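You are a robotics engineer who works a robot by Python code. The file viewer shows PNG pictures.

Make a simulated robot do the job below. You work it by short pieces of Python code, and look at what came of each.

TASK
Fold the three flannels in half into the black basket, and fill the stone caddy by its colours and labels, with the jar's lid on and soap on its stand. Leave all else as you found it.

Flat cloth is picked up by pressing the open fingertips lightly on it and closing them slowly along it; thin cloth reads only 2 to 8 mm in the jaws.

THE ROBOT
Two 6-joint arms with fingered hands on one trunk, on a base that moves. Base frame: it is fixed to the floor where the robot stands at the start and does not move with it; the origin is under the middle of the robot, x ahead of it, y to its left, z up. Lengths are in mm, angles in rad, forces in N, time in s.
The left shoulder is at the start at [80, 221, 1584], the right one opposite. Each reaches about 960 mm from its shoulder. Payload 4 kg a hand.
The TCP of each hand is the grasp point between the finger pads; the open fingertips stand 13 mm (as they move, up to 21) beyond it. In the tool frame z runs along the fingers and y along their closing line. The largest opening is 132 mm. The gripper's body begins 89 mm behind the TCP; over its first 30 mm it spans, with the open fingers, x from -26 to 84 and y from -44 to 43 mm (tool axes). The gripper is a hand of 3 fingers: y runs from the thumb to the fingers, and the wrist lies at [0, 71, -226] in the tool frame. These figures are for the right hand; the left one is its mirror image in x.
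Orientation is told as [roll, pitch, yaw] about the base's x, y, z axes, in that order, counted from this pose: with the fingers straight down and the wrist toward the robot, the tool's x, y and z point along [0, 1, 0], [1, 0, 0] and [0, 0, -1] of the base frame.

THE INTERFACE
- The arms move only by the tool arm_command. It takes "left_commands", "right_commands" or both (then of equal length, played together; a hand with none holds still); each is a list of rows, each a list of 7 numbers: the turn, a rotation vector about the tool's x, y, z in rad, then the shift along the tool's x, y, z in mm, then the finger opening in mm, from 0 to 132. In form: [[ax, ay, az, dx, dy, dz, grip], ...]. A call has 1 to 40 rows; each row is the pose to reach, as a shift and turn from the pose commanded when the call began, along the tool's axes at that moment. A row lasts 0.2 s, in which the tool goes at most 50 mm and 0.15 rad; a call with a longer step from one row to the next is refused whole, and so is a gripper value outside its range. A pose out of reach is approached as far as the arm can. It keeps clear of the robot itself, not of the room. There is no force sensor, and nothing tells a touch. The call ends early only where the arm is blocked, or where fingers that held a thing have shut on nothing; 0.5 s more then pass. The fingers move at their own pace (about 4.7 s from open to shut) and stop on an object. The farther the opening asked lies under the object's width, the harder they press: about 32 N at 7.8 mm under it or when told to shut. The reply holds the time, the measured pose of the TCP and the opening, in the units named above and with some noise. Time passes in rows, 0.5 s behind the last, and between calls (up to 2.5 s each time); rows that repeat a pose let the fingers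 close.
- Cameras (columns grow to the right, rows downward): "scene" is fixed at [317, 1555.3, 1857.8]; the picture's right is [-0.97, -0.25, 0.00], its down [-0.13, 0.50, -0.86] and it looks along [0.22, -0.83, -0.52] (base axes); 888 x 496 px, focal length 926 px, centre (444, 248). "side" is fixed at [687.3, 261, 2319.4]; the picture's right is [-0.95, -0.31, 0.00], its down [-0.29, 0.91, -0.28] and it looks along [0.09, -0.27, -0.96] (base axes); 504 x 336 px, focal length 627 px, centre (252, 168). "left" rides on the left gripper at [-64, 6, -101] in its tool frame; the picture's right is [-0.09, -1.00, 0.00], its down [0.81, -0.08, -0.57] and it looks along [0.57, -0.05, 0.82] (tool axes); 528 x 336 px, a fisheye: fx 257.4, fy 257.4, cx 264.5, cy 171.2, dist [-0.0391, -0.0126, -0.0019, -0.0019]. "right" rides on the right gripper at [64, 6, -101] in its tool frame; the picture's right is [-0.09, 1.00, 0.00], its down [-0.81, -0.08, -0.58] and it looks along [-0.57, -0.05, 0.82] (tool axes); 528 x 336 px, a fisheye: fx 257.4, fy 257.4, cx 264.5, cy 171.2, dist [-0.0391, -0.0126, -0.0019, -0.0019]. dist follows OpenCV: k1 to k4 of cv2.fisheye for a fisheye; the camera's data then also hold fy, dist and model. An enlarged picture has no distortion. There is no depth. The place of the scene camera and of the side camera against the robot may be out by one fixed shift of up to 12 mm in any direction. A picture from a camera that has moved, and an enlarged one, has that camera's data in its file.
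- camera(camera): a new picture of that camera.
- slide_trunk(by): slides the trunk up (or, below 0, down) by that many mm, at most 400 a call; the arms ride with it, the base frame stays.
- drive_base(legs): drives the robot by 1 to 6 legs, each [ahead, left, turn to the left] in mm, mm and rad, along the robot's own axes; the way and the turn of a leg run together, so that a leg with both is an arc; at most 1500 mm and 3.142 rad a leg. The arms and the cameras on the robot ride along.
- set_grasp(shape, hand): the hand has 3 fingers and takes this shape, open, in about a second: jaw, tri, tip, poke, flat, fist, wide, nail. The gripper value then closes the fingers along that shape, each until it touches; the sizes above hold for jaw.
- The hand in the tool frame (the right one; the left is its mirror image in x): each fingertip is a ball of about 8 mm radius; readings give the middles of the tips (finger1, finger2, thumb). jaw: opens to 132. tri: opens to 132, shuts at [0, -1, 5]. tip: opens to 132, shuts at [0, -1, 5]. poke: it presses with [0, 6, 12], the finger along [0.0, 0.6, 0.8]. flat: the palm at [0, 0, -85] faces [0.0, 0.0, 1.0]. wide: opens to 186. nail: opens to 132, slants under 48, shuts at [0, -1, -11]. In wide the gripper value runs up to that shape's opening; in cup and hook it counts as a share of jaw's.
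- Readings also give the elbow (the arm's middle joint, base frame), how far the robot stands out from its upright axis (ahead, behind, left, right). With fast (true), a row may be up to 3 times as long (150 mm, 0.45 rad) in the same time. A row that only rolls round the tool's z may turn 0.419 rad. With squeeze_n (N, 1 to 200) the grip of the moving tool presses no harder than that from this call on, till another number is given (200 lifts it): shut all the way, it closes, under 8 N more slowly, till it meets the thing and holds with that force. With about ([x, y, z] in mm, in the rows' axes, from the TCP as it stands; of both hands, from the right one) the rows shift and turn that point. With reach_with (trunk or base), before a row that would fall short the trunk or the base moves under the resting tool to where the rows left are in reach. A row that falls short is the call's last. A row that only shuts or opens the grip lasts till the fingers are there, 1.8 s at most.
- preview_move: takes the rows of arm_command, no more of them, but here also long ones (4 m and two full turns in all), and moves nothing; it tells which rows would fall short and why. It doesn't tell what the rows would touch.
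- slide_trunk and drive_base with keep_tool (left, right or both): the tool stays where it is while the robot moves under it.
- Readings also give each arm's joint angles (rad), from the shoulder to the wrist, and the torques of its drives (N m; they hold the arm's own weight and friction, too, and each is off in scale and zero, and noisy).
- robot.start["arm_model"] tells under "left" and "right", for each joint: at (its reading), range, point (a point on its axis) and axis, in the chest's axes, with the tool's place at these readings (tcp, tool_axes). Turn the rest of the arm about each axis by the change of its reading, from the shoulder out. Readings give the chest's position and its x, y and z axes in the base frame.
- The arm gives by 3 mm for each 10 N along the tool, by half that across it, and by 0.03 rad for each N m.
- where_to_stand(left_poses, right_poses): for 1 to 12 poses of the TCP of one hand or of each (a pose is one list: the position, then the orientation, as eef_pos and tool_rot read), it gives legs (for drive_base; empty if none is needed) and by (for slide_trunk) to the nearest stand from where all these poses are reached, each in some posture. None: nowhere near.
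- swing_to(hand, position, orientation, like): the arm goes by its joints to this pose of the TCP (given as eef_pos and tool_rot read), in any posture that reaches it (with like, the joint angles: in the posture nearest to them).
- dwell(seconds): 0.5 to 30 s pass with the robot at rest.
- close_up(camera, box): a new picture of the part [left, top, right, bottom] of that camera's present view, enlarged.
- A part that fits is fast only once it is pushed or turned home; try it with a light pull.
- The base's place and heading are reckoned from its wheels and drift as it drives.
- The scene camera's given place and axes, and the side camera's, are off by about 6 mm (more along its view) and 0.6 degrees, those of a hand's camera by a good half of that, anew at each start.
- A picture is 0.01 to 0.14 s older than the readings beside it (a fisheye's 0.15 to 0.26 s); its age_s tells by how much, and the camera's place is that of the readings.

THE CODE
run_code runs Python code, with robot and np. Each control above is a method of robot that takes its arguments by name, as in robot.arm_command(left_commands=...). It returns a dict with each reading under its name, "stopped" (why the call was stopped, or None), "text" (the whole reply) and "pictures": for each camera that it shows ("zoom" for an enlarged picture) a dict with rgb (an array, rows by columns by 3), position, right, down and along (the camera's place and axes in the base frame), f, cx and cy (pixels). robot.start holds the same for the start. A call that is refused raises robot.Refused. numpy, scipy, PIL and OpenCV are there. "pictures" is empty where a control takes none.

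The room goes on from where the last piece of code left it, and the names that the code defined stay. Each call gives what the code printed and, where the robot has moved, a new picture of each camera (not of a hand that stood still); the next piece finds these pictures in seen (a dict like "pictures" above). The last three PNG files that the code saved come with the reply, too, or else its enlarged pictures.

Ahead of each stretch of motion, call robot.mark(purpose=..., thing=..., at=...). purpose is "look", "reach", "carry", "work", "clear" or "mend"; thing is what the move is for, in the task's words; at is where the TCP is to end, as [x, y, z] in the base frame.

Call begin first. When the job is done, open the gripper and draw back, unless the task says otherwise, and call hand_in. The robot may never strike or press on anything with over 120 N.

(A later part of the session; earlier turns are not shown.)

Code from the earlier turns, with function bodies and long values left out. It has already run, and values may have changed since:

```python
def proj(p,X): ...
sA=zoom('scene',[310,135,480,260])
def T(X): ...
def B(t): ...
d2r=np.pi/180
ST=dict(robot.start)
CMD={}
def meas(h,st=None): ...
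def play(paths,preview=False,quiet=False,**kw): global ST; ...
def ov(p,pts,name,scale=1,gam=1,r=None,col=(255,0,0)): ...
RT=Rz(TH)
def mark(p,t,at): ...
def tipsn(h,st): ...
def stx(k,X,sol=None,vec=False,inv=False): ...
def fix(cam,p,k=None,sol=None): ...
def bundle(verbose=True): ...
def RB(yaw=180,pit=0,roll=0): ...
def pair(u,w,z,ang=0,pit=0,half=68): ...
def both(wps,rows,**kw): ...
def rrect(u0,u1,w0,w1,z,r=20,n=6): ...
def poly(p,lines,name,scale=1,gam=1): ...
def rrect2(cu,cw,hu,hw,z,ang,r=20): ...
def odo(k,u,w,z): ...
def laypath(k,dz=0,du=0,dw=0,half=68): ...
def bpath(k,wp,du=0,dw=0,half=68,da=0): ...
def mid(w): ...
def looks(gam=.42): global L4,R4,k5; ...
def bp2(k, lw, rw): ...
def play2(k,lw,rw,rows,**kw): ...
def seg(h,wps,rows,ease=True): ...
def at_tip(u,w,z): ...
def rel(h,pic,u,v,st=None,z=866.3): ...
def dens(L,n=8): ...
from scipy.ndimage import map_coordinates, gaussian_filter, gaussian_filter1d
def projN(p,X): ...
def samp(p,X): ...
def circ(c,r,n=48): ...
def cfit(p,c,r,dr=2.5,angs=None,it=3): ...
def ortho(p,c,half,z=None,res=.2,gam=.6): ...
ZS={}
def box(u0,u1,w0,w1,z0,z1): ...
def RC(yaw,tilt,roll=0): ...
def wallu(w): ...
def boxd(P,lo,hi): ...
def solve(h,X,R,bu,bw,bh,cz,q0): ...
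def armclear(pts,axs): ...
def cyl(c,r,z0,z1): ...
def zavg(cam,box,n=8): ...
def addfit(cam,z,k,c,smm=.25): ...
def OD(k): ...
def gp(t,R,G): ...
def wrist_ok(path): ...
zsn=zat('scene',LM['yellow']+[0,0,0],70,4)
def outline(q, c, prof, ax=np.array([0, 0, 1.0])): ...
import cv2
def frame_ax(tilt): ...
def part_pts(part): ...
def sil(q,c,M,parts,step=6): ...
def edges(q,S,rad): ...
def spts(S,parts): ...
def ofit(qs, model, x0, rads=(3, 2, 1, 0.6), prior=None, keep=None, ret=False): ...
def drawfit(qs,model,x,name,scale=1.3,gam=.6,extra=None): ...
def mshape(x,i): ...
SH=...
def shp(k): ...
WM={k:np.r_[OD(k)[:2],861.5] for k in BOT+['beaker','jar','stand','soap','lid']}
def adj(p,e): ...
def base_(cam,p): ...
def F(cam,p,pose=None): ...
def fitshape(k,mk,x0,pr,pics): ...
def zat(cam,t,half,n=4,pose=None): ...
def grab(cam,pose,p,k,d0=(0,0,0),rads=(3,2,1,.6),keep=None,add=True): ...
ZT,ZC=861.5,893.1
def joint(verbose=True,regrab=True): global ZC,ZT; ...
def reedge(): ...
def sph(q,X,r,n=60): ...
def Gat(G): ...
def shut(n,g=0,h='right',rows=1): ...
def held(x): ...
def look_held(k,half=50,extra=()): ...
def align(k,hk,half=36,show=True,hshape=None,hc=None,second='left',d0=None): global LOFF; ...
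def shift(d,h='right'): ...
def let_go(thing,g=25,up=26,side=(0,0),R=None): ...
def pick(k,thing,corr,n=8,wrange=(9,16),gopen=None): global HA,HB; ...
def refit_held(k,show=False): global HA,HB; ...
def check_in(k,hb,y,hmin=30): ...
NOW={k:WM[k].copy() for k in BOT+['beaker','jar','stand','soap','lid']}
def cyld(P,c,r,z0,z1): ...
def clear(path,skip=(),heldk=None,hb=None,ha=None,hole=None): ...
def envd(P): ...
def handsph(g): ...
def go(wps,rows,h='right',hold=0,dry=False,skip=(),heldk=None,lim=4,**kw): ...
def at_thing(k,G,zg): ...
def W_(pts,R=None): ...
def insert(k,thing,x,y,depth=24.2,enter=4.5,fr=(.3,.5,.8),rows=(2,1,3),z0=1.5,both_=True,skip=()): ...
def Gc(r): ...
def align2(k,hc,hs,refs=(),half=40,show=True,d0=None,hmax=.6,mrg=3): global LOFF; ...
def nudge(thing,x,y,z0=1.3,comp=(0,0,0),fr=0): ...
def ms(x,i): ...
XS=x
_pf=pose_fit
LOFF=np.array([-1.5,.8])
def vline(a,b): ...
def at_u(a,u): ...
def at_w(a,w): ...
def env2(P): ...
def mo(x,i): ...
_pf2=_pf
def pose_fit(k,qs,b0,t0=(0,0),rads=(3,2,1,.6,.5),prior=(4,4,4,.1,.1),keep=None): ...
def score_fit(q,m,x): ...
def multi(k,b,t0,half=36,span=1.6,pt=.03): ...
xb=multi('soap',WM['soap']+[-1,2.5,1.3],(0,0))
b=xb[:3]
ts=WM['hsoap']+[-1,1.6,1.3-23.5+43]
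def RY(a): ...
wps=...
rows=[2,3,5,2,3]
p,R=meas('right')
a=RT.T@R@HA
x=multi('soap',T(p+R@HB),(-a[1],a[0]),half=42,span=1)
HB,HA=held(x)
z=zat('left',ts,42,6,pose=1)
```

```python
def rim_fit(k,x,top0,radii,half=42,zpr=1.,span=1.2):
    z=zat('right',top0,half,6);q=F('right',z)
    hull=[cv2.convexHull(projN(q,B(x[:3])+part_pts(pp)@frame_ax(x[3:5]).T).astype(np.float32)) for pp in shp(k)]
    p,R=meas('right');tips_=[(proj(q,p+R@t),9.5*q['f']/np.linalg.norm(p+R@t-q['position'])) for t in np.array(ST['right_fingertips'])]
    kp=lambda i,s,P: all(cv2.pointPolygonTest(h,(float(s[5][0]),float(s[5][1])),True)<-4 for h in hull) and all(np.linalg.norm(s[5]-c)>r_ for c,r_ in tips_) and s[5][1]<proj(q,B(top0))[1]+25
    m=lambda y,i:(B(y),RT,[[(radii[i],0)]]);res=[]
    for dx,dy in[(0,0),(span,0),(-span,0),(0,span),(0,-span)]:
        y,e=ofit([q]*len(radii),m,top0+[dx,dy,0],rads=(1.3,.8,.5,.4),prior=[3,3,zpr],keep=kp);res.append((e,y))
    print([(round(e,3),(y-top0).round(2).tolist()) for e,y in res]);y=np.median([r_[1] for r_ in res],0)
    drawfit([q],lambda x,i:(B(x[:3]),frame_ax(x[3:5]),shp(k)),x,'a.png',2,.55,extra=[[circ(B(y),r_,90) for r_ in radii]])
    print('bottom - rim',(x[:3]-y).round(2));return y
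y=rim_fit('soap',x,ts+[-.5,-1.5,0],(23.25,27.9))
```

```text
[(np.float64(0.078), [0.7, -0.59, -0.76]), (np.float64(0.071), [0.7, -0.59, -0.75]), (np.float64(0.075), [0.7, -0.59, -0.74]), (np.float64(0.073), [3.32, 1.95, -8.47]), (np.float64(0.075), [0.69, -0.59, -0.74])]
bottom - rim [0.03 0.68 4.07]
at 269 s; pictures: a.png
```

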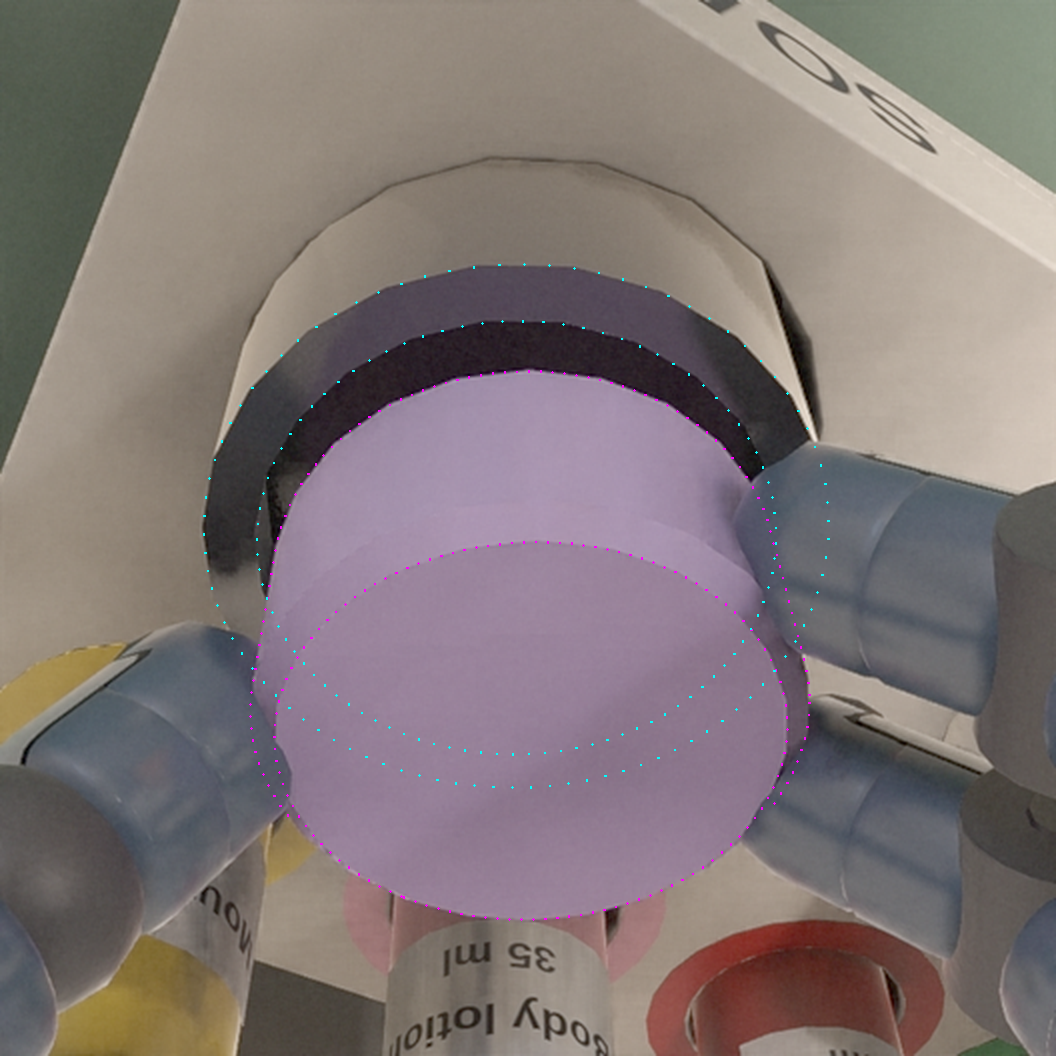

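```python
p,R=meas('right');hb=R.T@(B(x[:3])-p);pc,Rc=CMD['right'];b=T(pc+Rc@hb)+(y-x[:3])
mark('carry','soap',gp(b-[0,0,4.3],Rc,hb))
r=play({'right':seg('right',[(gp(b+[0,0,1.3],Rc,hb),Rc,0),(gp(b-[0,0,4.3],Rc,hb),Rc,0)],[1,2])})
p,R=meas('right');a=RT.T@R@HA;print('bottom - rim by readings',T(p+R@hb)-y)
x2=multi('soap',T(p+R@hb),(-a[1],a[0]),half=42,span=1)
z=zat('left',ts,42,6,pose=1);ov(z,[],'k5.png',1.6,.55)
```

```text
t 269.9 stopped: None base [382.3, 366.2, -0.367] chest z 1463.6
  right T [853.08 368.16 928.3 ] err [0.59 0.51 1.62] rot [-0.003, 0.001, 0.002] w 35.1 tips [[11.8, 24.6, 5.4], [-12.1, 25.3, 5.4], [0.5, -25.5, 4.1]] 
     q [-0.305, 0.326, 0.0, 1.447, -0.628, -1.424, -1.845] tq [-0.28, 14.33, -0.51, 6.51, -0.34, 0.35, 0.01]
bottom - rim by readings [-0.01  0.49 -3.12]
[(np.float64(0.67), [0.4, 0.0, -0.2], [-0.6, 0.5]), (np.float64(0.67), [0.3, -0.0, -0.2], [-0.6, 0.6]), (np.float64(0.67), [0.3, -0.0, -0.2], [-0.6, 0.6])]
at 270 s; pictures: scene, right, side, b.png, k5.png
```

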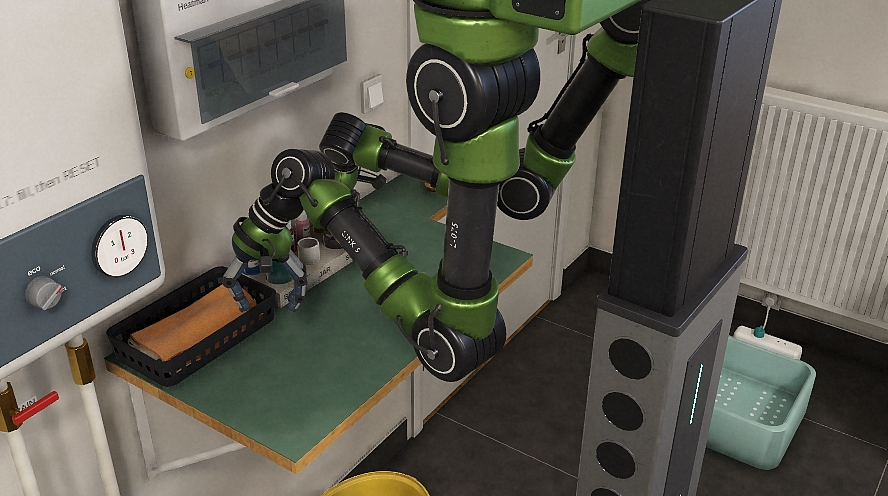

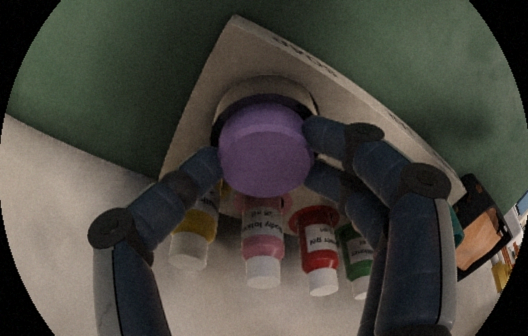

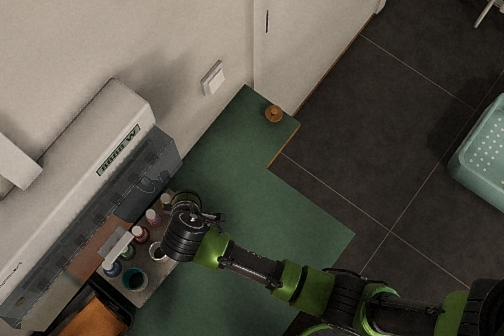

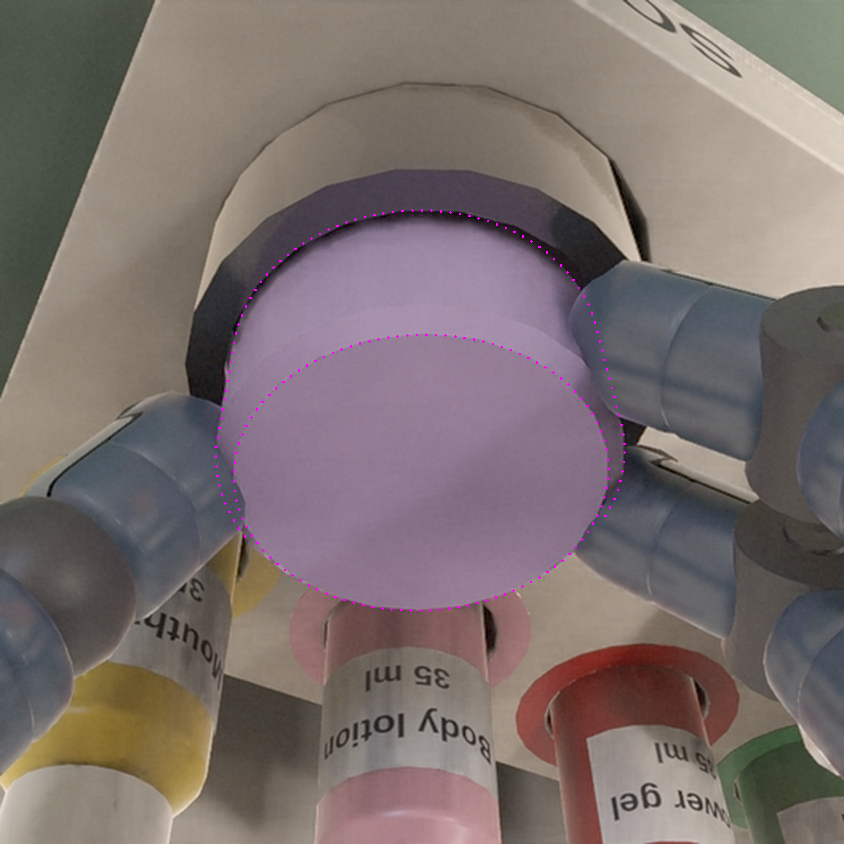

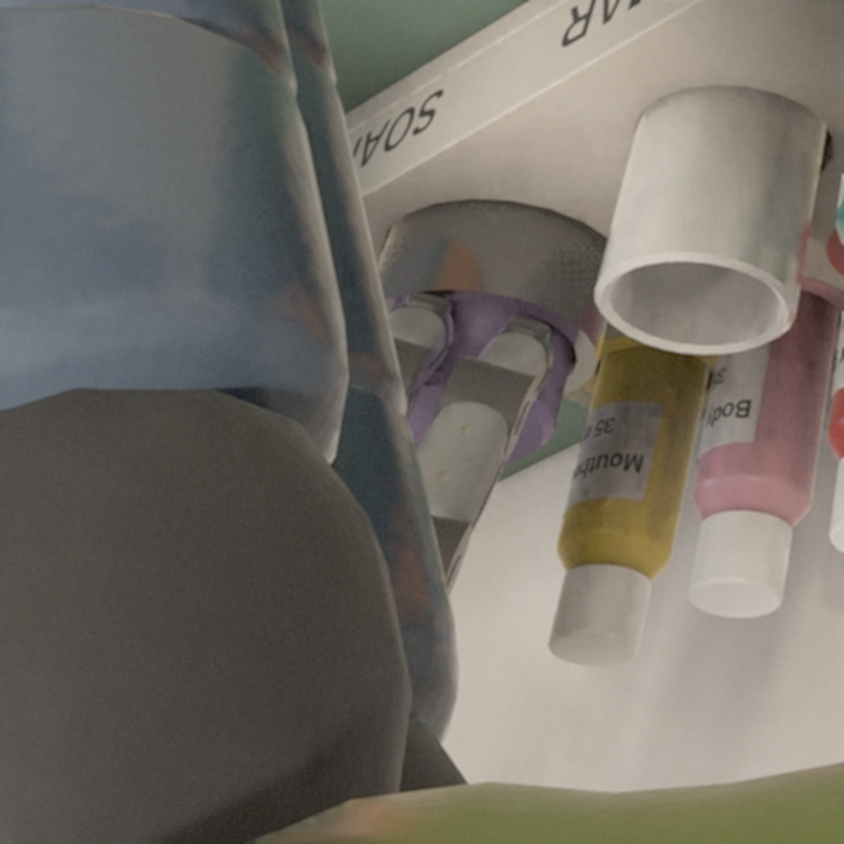

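```python
CMD['right']=(CMD['right'][0]+B([0,0,.8]),CMD['right'][1])
let_go('soap',g=48,side=(-2,-3),up=24)
SH['soap_']=SH['soap'][:1]
x2=multi('soap',y+[0,0,-8],(0,0),half=42,span=1);print('soap bottom - rim',x2[:3]-y)
z=zat('left',ts,42,6,pose=1);ov(z,[],'k5.png',1.6,.55)
```

```text
[(np.float64(0.69), [1.0, 0.1, 2.8], [0.3, -0.0]), (np.float64(0.38), [-0.0, -0.0, 0.1], [1.5, -0.9]), (np.float64(0.37), [0.9, 0.1, -1.2], [1.4, -1.6])]
soap bottom - rim [ 1.02  0.14 -5.2 ]
at 272 s; pictures: scene, right, side, b.png, k5.png
```

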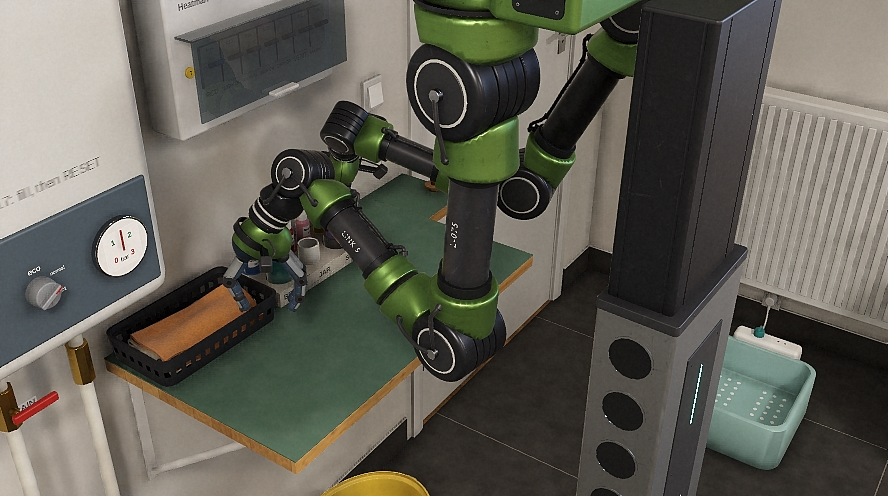

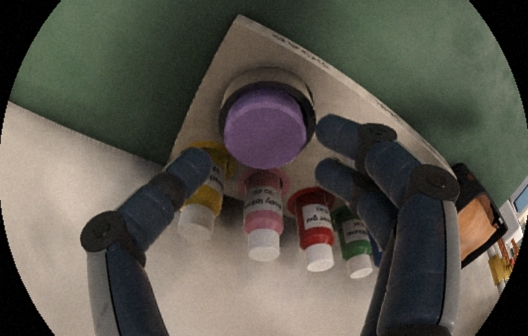

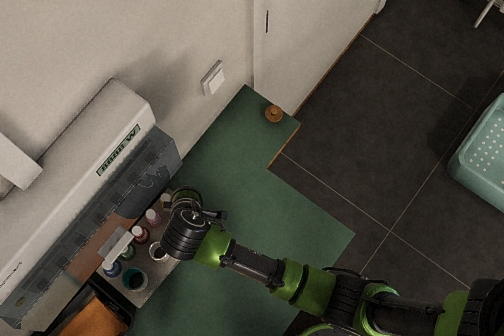

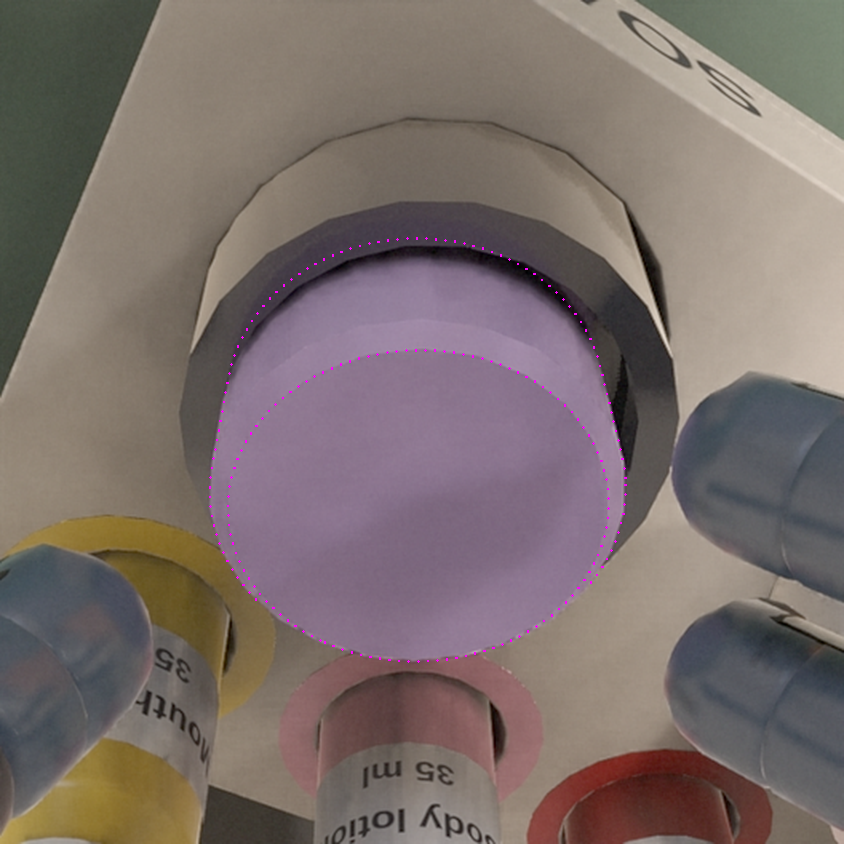

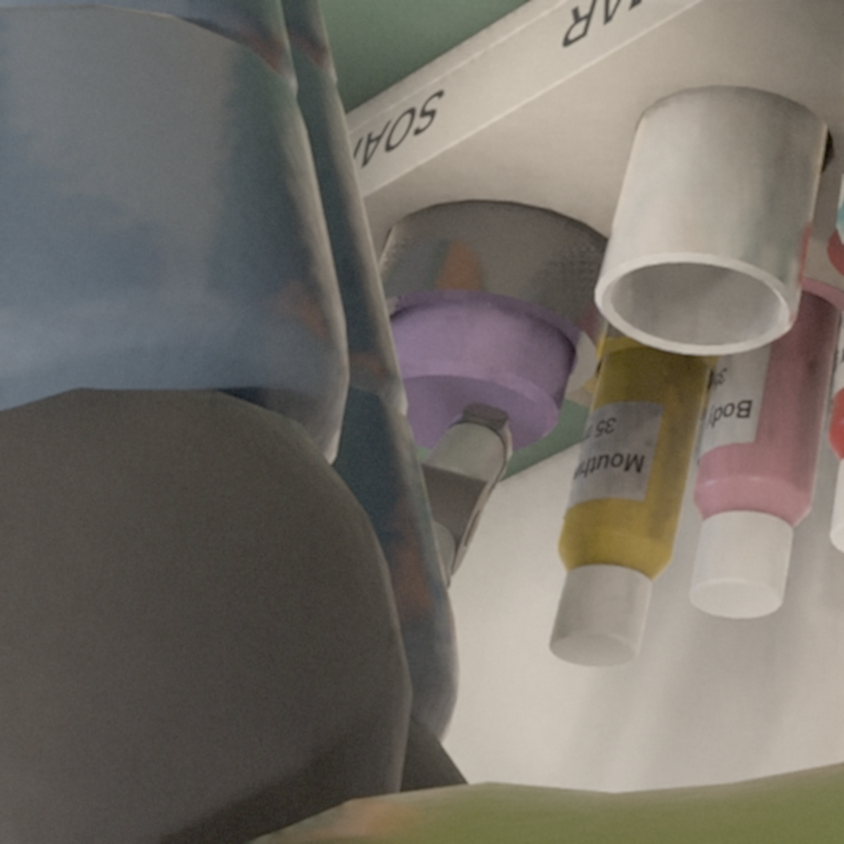

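```python
y2=rim_fit('soap',x2,y+[.5,.5,1],(23.25,27.9),span=.7,zpr=2)
qq=F('scene',zsn)
c=np.r_[XS[:2],ZT]
dd=np.arange(3,12,.1);a_=np.arange(-80,-25,3)*d2r
pr_=np.array([np.log(samp(qq,np.array([B(c+[23.25*np.cos(t),23.25*np.sin(t),43-d]) for t in a_])).mean()) for d in dd])
print('recess floor seam at',dd[np.argmax(np.abs(gaussian_filter1d(pr_,3,order=1,mode='nearest')))],pr_[::5].round(2))
```

```text
[(np.float64(0.077), [-0.62, 0.76, 0.24]), (np.float64(0.079), [-0.62, 0.75, 0.25]), (np.float64(0.078), [-0.62, 0.76, 0.25]), (np.float64(0.06), [-0.62, 0.76, 0.24]), (np.float64(0.08), [-0.62, 0.75, 0.26])]
bottom - rim [ 1.14 -1.12 -6.45]
recess floor seam at 8.100000000000005 [2.89 2.87 2.85 2.82 2.8  2.77 2.75 2.73 2.71 2.68 2.74 2.87 2.87 2.9  2.93 2.96 3.   3.03]
at 272 s; pictures: a.png
```

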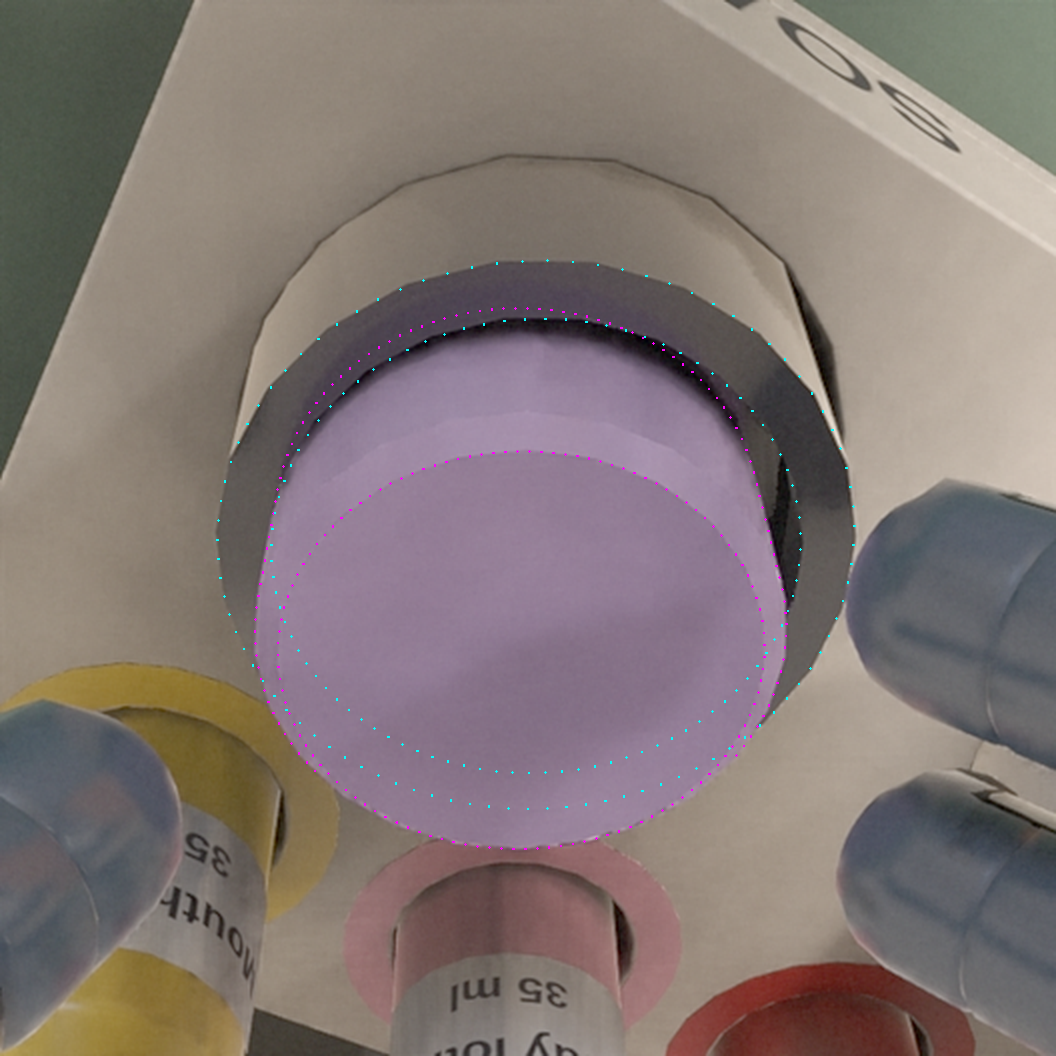

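```python
NOW['soap']=WM['hsoap']+[0,0,-23.5+43-7]
RL=RC(135,0);GL=(0,2.3,4.5);tgt=WM['lid']+[-1,1.2,22.6]
mark('reach','jar lid',gp(tgt,RL,GL))
wps=[(gp([850,300,948],RC(127,7),GL),RC(127,7),42),(gp([864,75,920],RC(134,1),GL),RC(134,1),24),(gp(tgt+[-.5,3,21],RL,GL),RL,22),(gp(tgt,RL,GL),RL,22)]
r=go(wps,[3,6,3,3],skip=('lid',))
z=zat('right',WM['lid']+[0,0,14],34,6);q=F('right',z)
qs=[F('scene',sA),F('side',ZS['lid']),q]
def ml(x,i):
    c=np.r_[x[:2],ZT]+(x[8:11] if i==2 else 0)
    return B(c),frame_ax([.003,.004]) if i==2 else RT,[[(x[2]-x[7],x[3]),(x[2],x[3]-x[7]),(x[2],x[5])],[(x[4]-1,x[5]),(x[4],x[5]-1),(x[4],x[6])]]
x,e=ofit(qs,ml,np.r_[WM['lid'][:2],8,28,22,12,6,1.5,-.8,1.3,1],rads=(1.8,1.2,.6,.5),prior=[2,2,.5,1,.5,1,1,1,2,2,1.]);print(x.round(2),e)
drawfit([q],lambda x,i:ml(x,2),x,'a.png',1.8)
SH['lid']=ml(x,0)[2];XL=x
print('grasp point - target',Gat(GL)-np.r_[x[:2],ZT]-x[8:11]-[0,0,22])
```

```text
steps [43.49  0.03] arm [45.1, 0.37] {'soap': (13.0, 1), 'ext': (13.4, 15), 'stand': (24.8, 1)}
t 276.0 stopped: None base [382.3, 366.2, -0.367] chest z 1463.6
  right T [871.68  15.25 888.7 ] err [ 1.05 -0.39 -0.03] rot [0.002, 0.003, -0.001] w 22.8 tips [[12.4, 18.8, 5.0], [-11.5, 18.8, 5.2], [0.2, -19.5, 2.9]] 
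     q [0.356, 0.476, 0.0, 1.114, -0.332, -0.965, -2.611] tq [-0.27, 17.95, -0.46, 7.15, -0.31, 0.49, 0.02]
[869.96  16.13   8.02  28.01  21.94  12.16   6.11   1.74  -0.47   0.9    1.28] 0.03962843513561821
grasp point - target [ 0.54 -0.15 -0.71]
at 276 s; pictures: scene, right, side, a.png
```

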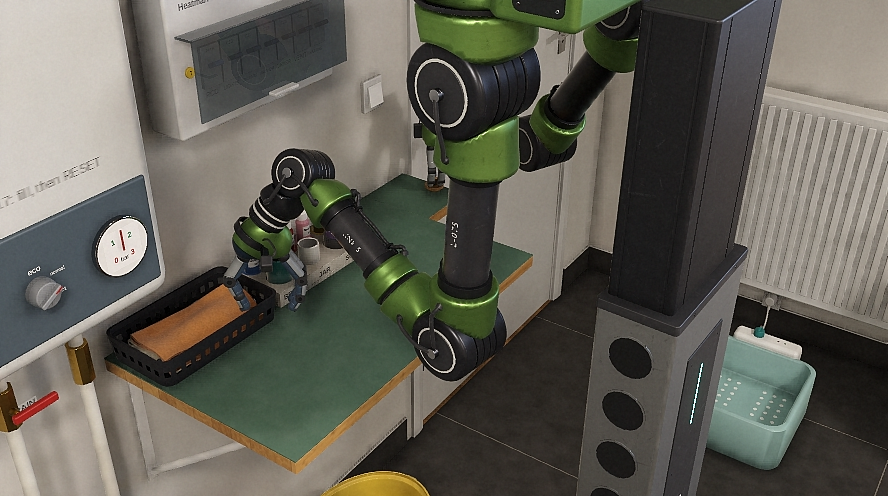

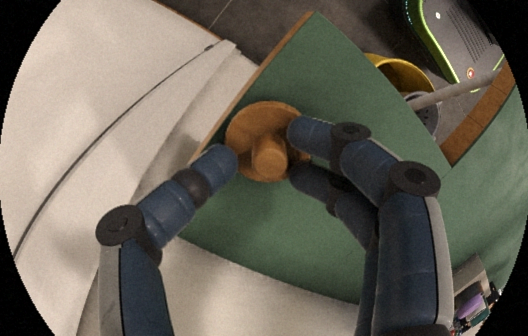

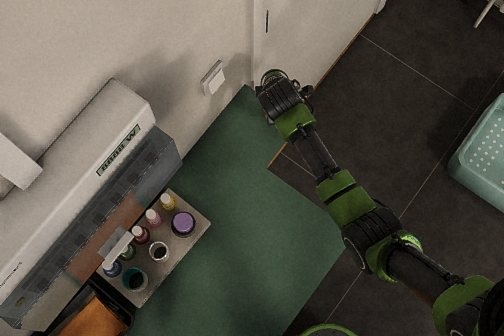

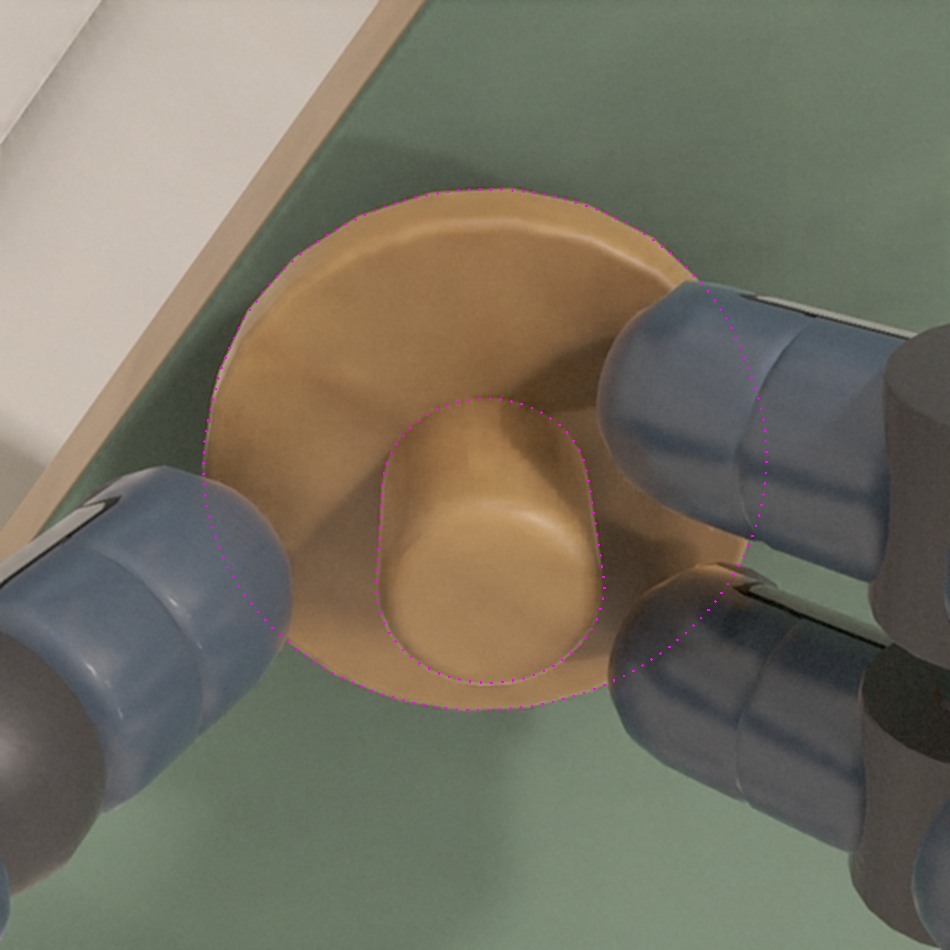

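```python
p,R=CMD['right'];p2=p+B([-.3,0,.5]);mark('work','jar lid',p2)
r=play({'right':[(p2,R,0)]},squeeze_n=10)
xb=multi('lid',np.r_[XL[:2],ZT]+XL[8:11],(.003,.004),half=34,span=1);HB,HA=held(xb);print(HB,HA)
# the jar's rim as the side camera and the left camera see it
zj=zat('side',WM['hjar']+[0,0,37],35,6);qj=F('side',zj);zl=zat('left',WM['hjar']+[0,0,30],40,8,pose=1);ql=F('left',zl,1)
for q_ in(qj,ql):
    yj,e=ofit([q_,q_],lambda y,i:(B(y),RT,[[((17.9,21)[i],0)]]),WM['hjar']+[0,0,36.8],rads=(1.5,1,.6),prior=[3,3,.01]);print((yj-WM['hjar']).round(2),e)
poly(qj,[circ(B(WM['hjar']+[0,0,36.8]),r_) for r_ in(17.9,21)],'a.png',2,.7)
```

```text
t 277.5 stopped: None base [382.3, 366.2, -0.367] chest z 1463.6
  right T [871.24  15.83 889.7 ] err [0.91 0.19 0.47] rot [0.002, 0.003, -0.001] w 6.0 tips [[12.6, 10.9, 5.3], [-12.0, 9.6, 4.8], [-0.2, -10.7, 3.8]] 
     q [0.356, 0.473, 0.0, 1.121, -0.33, -0.97, -2.613] tq [-0.34, 18.71, -0.13, 7.47, -0.18, 0.58, 0.03]
[(np.float64(0.64), [-0.2, -0.1, 0.6], [-2.1, -1.2]), (np.float64(0.64), [-0.2, -0.2, 0.6], [-2.1, -1.2]), (np.float64(0.64), [-0.2, -0.1, 0.6], [-2.0, -1.2])]
[ 0.58  2.03 26.19] [-0.01  0.04 -1.  ]
[-1.13 -0.82 36.8 ] 0.08057876325510151
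[-1.15 -1.6  36.8 ] 0.12713920149083985
at 278 s; pictures: scene, right, side, b.png, a.png
```

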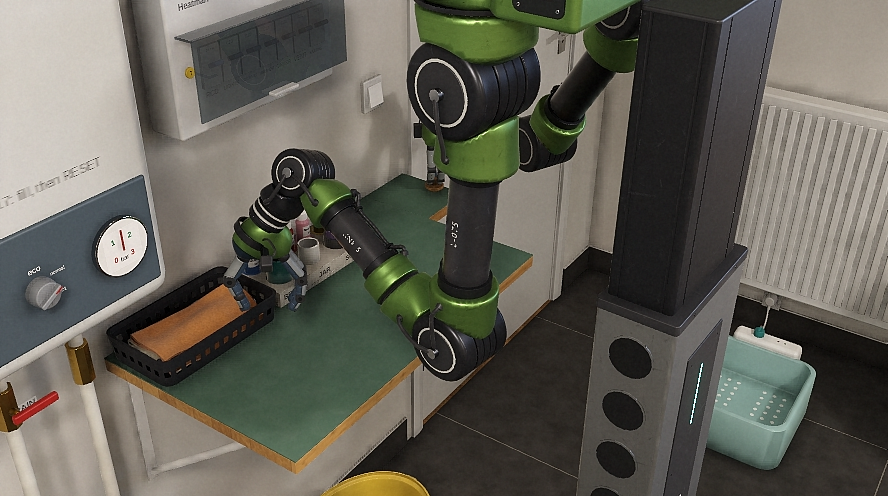

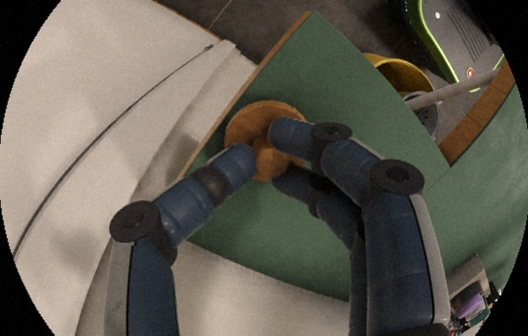

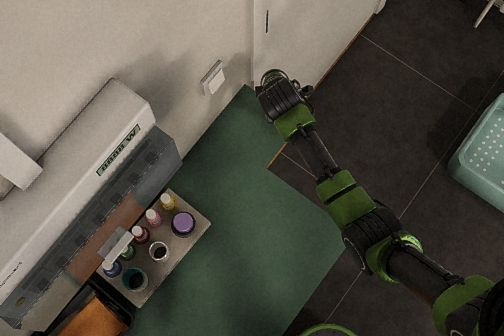

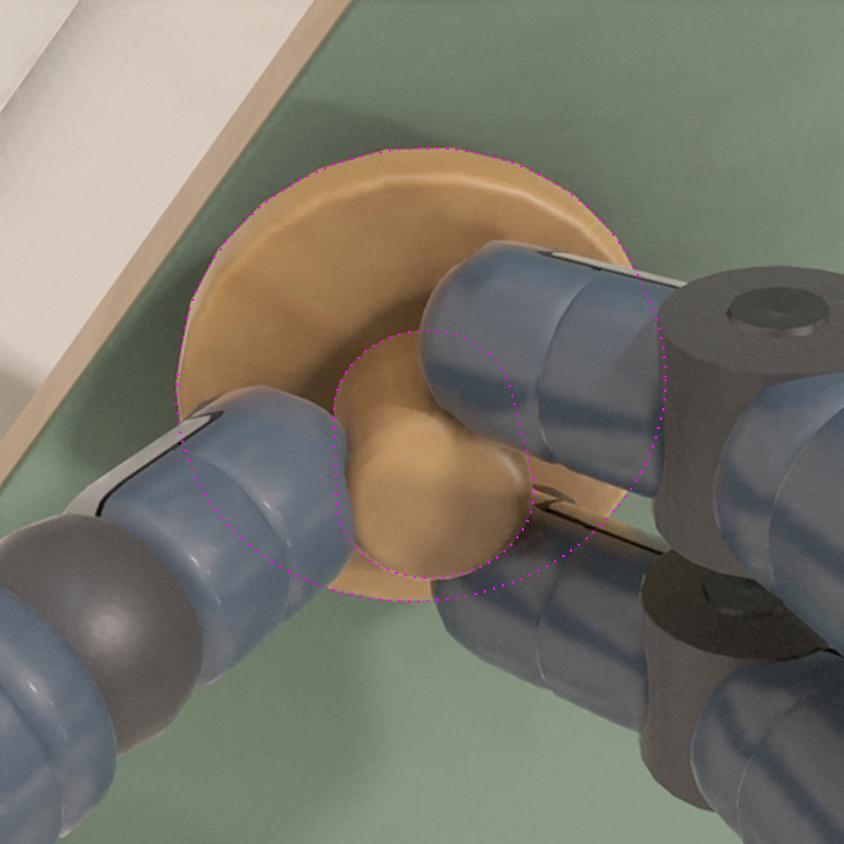

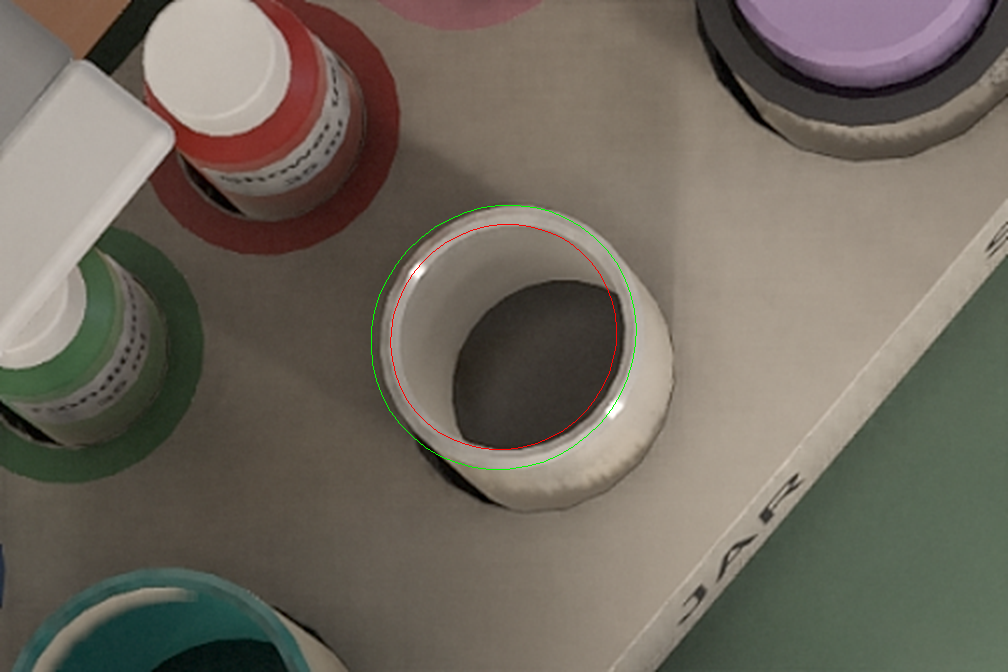

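```python
b=xb[:3];tj=WM['hjar']+[-1.1,-.8,36.8]+[-.6,1.4,.8];print(tj)
wps=W_([b+[0,4,20],[862,100,922],[850,310,941],[851,425,942],tj+[-.5,-1,4.5]],RL);rows=[2,3,5,3,3]
mark('carry','jar lid',wps[-1][0])
r=go(wps,rows,heldk='lid',lim=2)
p,R=meas('right');a=RT.T@R@HA
x=multi('lid',T(p+R@HB),(-a[1],a[0]),half=36,span=1)
z=zat('left',tj+[0,0,5],36,8,pose=1);ov(z,[],'k5.png',1.8,.6)
```

```text
[851.86 452.61 930.33]
steps [45.24  0.  ] arm [17.9, 0.38] {'held-jar': (4.4, 16), 'ext': (13.9, 0), 'held-soap': (14.7, 11), 'jar': (18.3, 16)}
t 281.8 stopped: None base [382.3, 366.2, -0.367] chest z 1463.6
  right T [853.87 451.54 961.  ] err [ 0.66  0.95 -0.03] rot [0.002, 0.003, -0.001] w 5.8 tips [[12.6, 10.9, 5.3], [-12.0, 9.6, 4.8], [-0.3, -9.9, 3.3]] 
     q [-0.457, 0.489, 0.0, 1.304, -0.653, -1.538, -1.962] tq [0.68, 18.06, -0.07, 6.34, -0.35, 0.45, 0.03]
[(np.float64(0.5), [-0.1, -0.2, 0.7], [-2.4, -1.7]), (np.float64(0.5), [-0.0, -0.3, 0.5], [-2.7, -1.9]), (np.float64(0.49), [-0.0, -0.2, 0.5], [-2.6, -1.9])]
at 282 s; pictures: scene, right, side, b.png, k5.png
```

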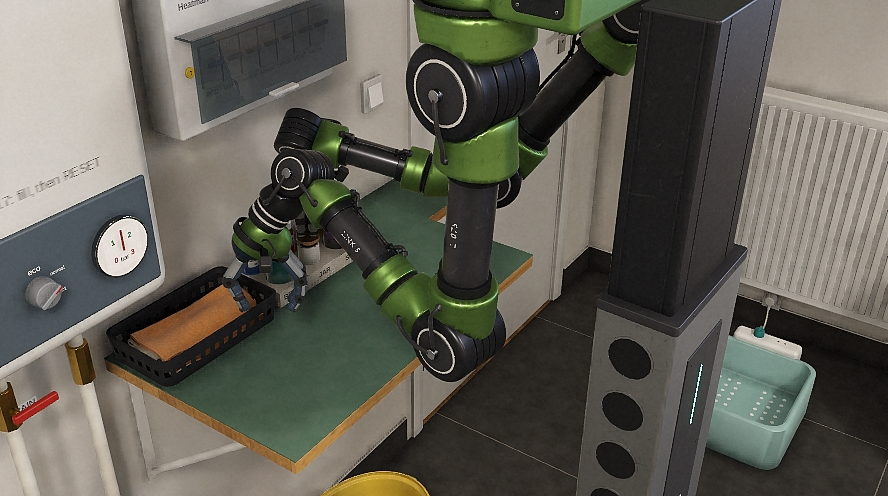

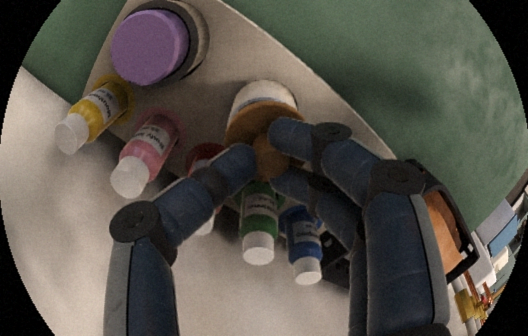

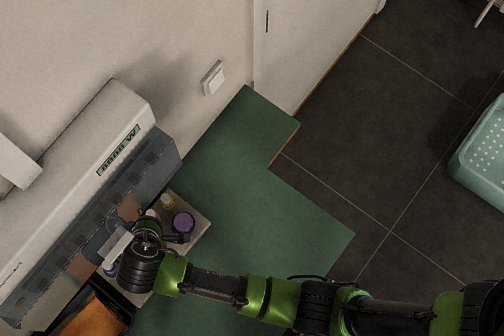

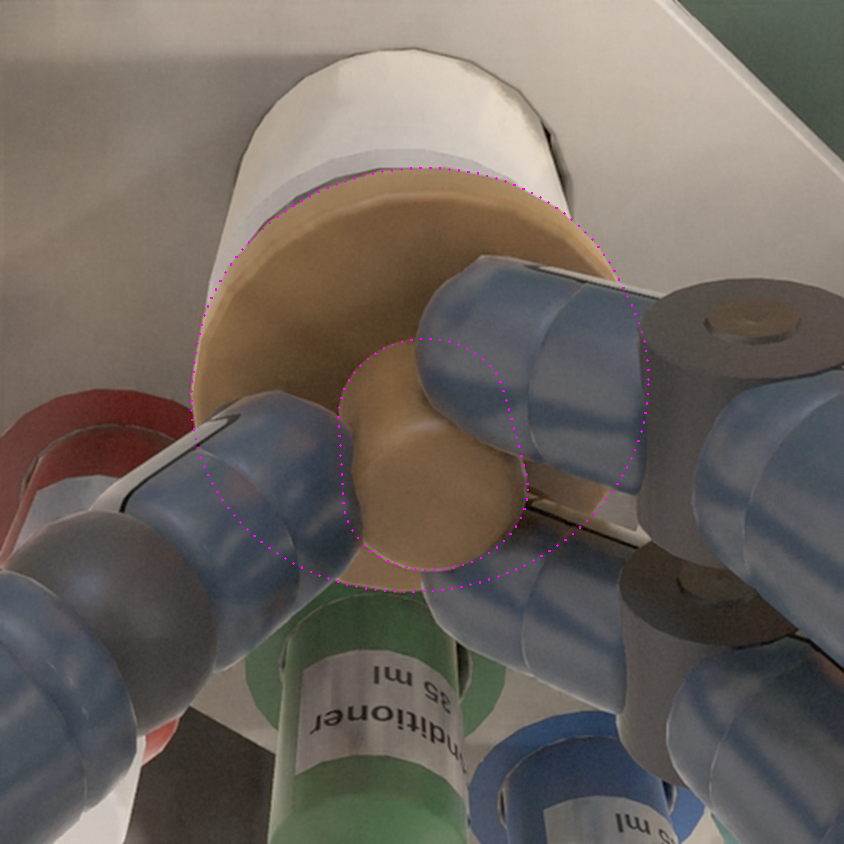

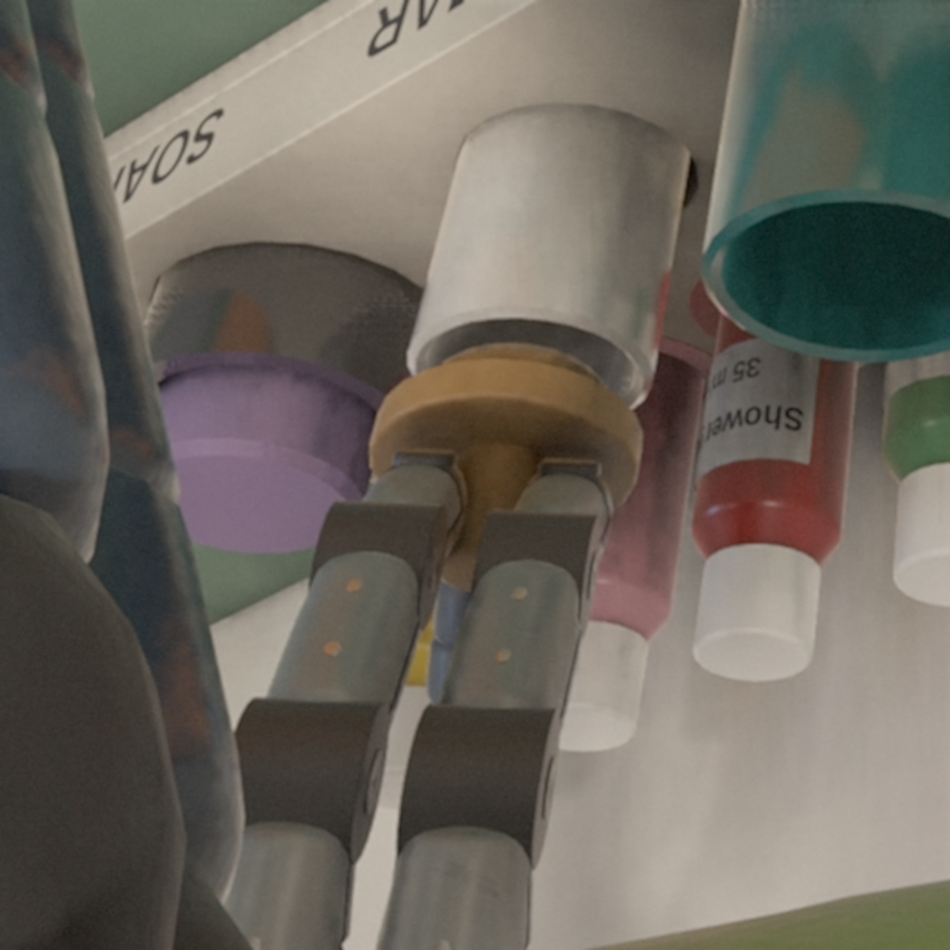

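```python
def fingermask(q):
    p,R=meas('right');tp=np.array(ST['right_fingertips']);C=[]
    for t in tp[:2]: C+=[(t+np.array([0,18,-15])*s,8.8+1.5*s) for s in np.linspace(0,1,5)]+[(t+np.array([0,18,-15])+np.array([0,14,-31])*s,12) for s in np.linspace(0,1,5)]
    t=tp[2];C+=[(t+np.array([0,-13,-18])*s,9.3+s) for s in np.linspace(0,1,5)]+[(t+np.array([0,-13,-18])+np.array([0,-20,-27])*s,12) for s in np.linspace(0,1,5)]
    return [(p+R@c,r_) for c,r_ in C]
def lidfit(x0,j0,show=True,rads=(1.3,1,.6,.5)):
    global LOFF
    zr=zat('right',j0+[0,0,0],38,8);zl=zat('left',j0+[0,0,0],34,10,pose=1);qr,ql=F('right',zr),F('left',zl,1)
    LP=SH['lid'][:2]+[[(17,6.1),(17,.8),(16.2,0)]];JP=[[(20.6,0),(21,-.5),(21,-36)]];JI=[[(17.9,0)]];JO=[[(20.9,-.2)]]
    off=lambda v:ql['right']*v[8]+ql['down']*v[9]
    kinds=['l','l','j','j','ji','ji','jo','jo'];qs=[qr,ql]*4
    def m(v,i):
        d=off(v) if i%2 else 0;k=kinds[i]
        return (B(v[:3])+d,frame_ax(v[3:5]),LP) if k=='l' else (B(v[5:8])+d,RT,{'j':JP,'ji':JI,'jo':JO}[k])
    v0=np.r_[x0,j0,LOFF]
    for it in range(2):
        FM=[[(proj(q,c+(off(v0) if n else 0)),r_*q['f']/((c-q['position'])@q['along'])) for c,r_ in fingermask(q)] for n,q in enumerate((qr,ql))]
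        hull=[[cv2.convexHull(projN(q,m(v0,n)[0]+part_pts(pp)@m(v0,n)[1].T).astype(np.float32)) for pp in LP] for n,q in enumerate((qr,ql))]
        def kp(i,s,P):
            n=i%2;k=kinds[i]
            if any(np.linalg.norm(s[5]-c)<r_ for c,r_ in FM[n]): return False
            if k=='l': return True
            if k=='j' and P[2]<-33: return False
            return all(cv2.pointPolygonTest(h,(float(s[5][0]),float(s[5][1])),True)<-3 for h in hull[n])
        use=[i for i in range(8) if sum(kp(i,s,P) for S in [sil(qs[i],*m(v0,i))] for s,P in zip(S,spts(S,m(v0,i)[2])))>6]
        v0,e=ofit([qs[i] for i in use],lambda v,i:m(v,use[i]),v0,rads=rads if it==0 else (.8,.5,.4),prior=[2,2,2,.04,.04,2,2,1.5,2,2],keep=lambda i,s,P:kp(use[i],s,P))
    v=v0;LOFF=v[8:].copy();print(use,'tilt',(v[3:5]/d2r).round(2),'jar vs guess',(v[5:8]-j0).round(2),'loff',v[8:].round(2),'res',round(e,3),'| lid bottom - rim',(v[:3]-v[5:8]).round(2))
    if show:
        ex=lambda n:[np.array([B(v[5:8])+(off(v) if n else 0)+P for P in circ([0,0,h],r_,70)]) for r_,h in((17.9,0),(21,-.3),(21,-36))]
        drawfit([qr,ql],m,v,'a.png',1.5,.6,extra=[ex(0),ex(1)])
    return v[:5],v[5:8]
LOFF=np.array([-1.5,.5])
x,yj=lidfit(x,tj+[0,-.5,0],rads=(1.8,1.2,.8,.5))
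x,yj=lidfit(x,yj)
```

```text
[0, 1, 2, 3, 5, 6, 7] tilt [-2.73 -2.39] jar vs guess [ 1.39 -0.11  0.3 ] loff [-1.53 -0.49] res 0.074 | lid bottom - rim [-1.31  0.26  4.78]
[0, 1, 2, 3, 5, 6, 7] tilt [-2.83 -2.43] jar vs guess [ 0.03  0.02 -0.07] loff [-1.72 -0.5 ] res 0.073 | lid bottom - rim [-1.3   0.26  4.78]
at 282 s; pictures: a.png
```

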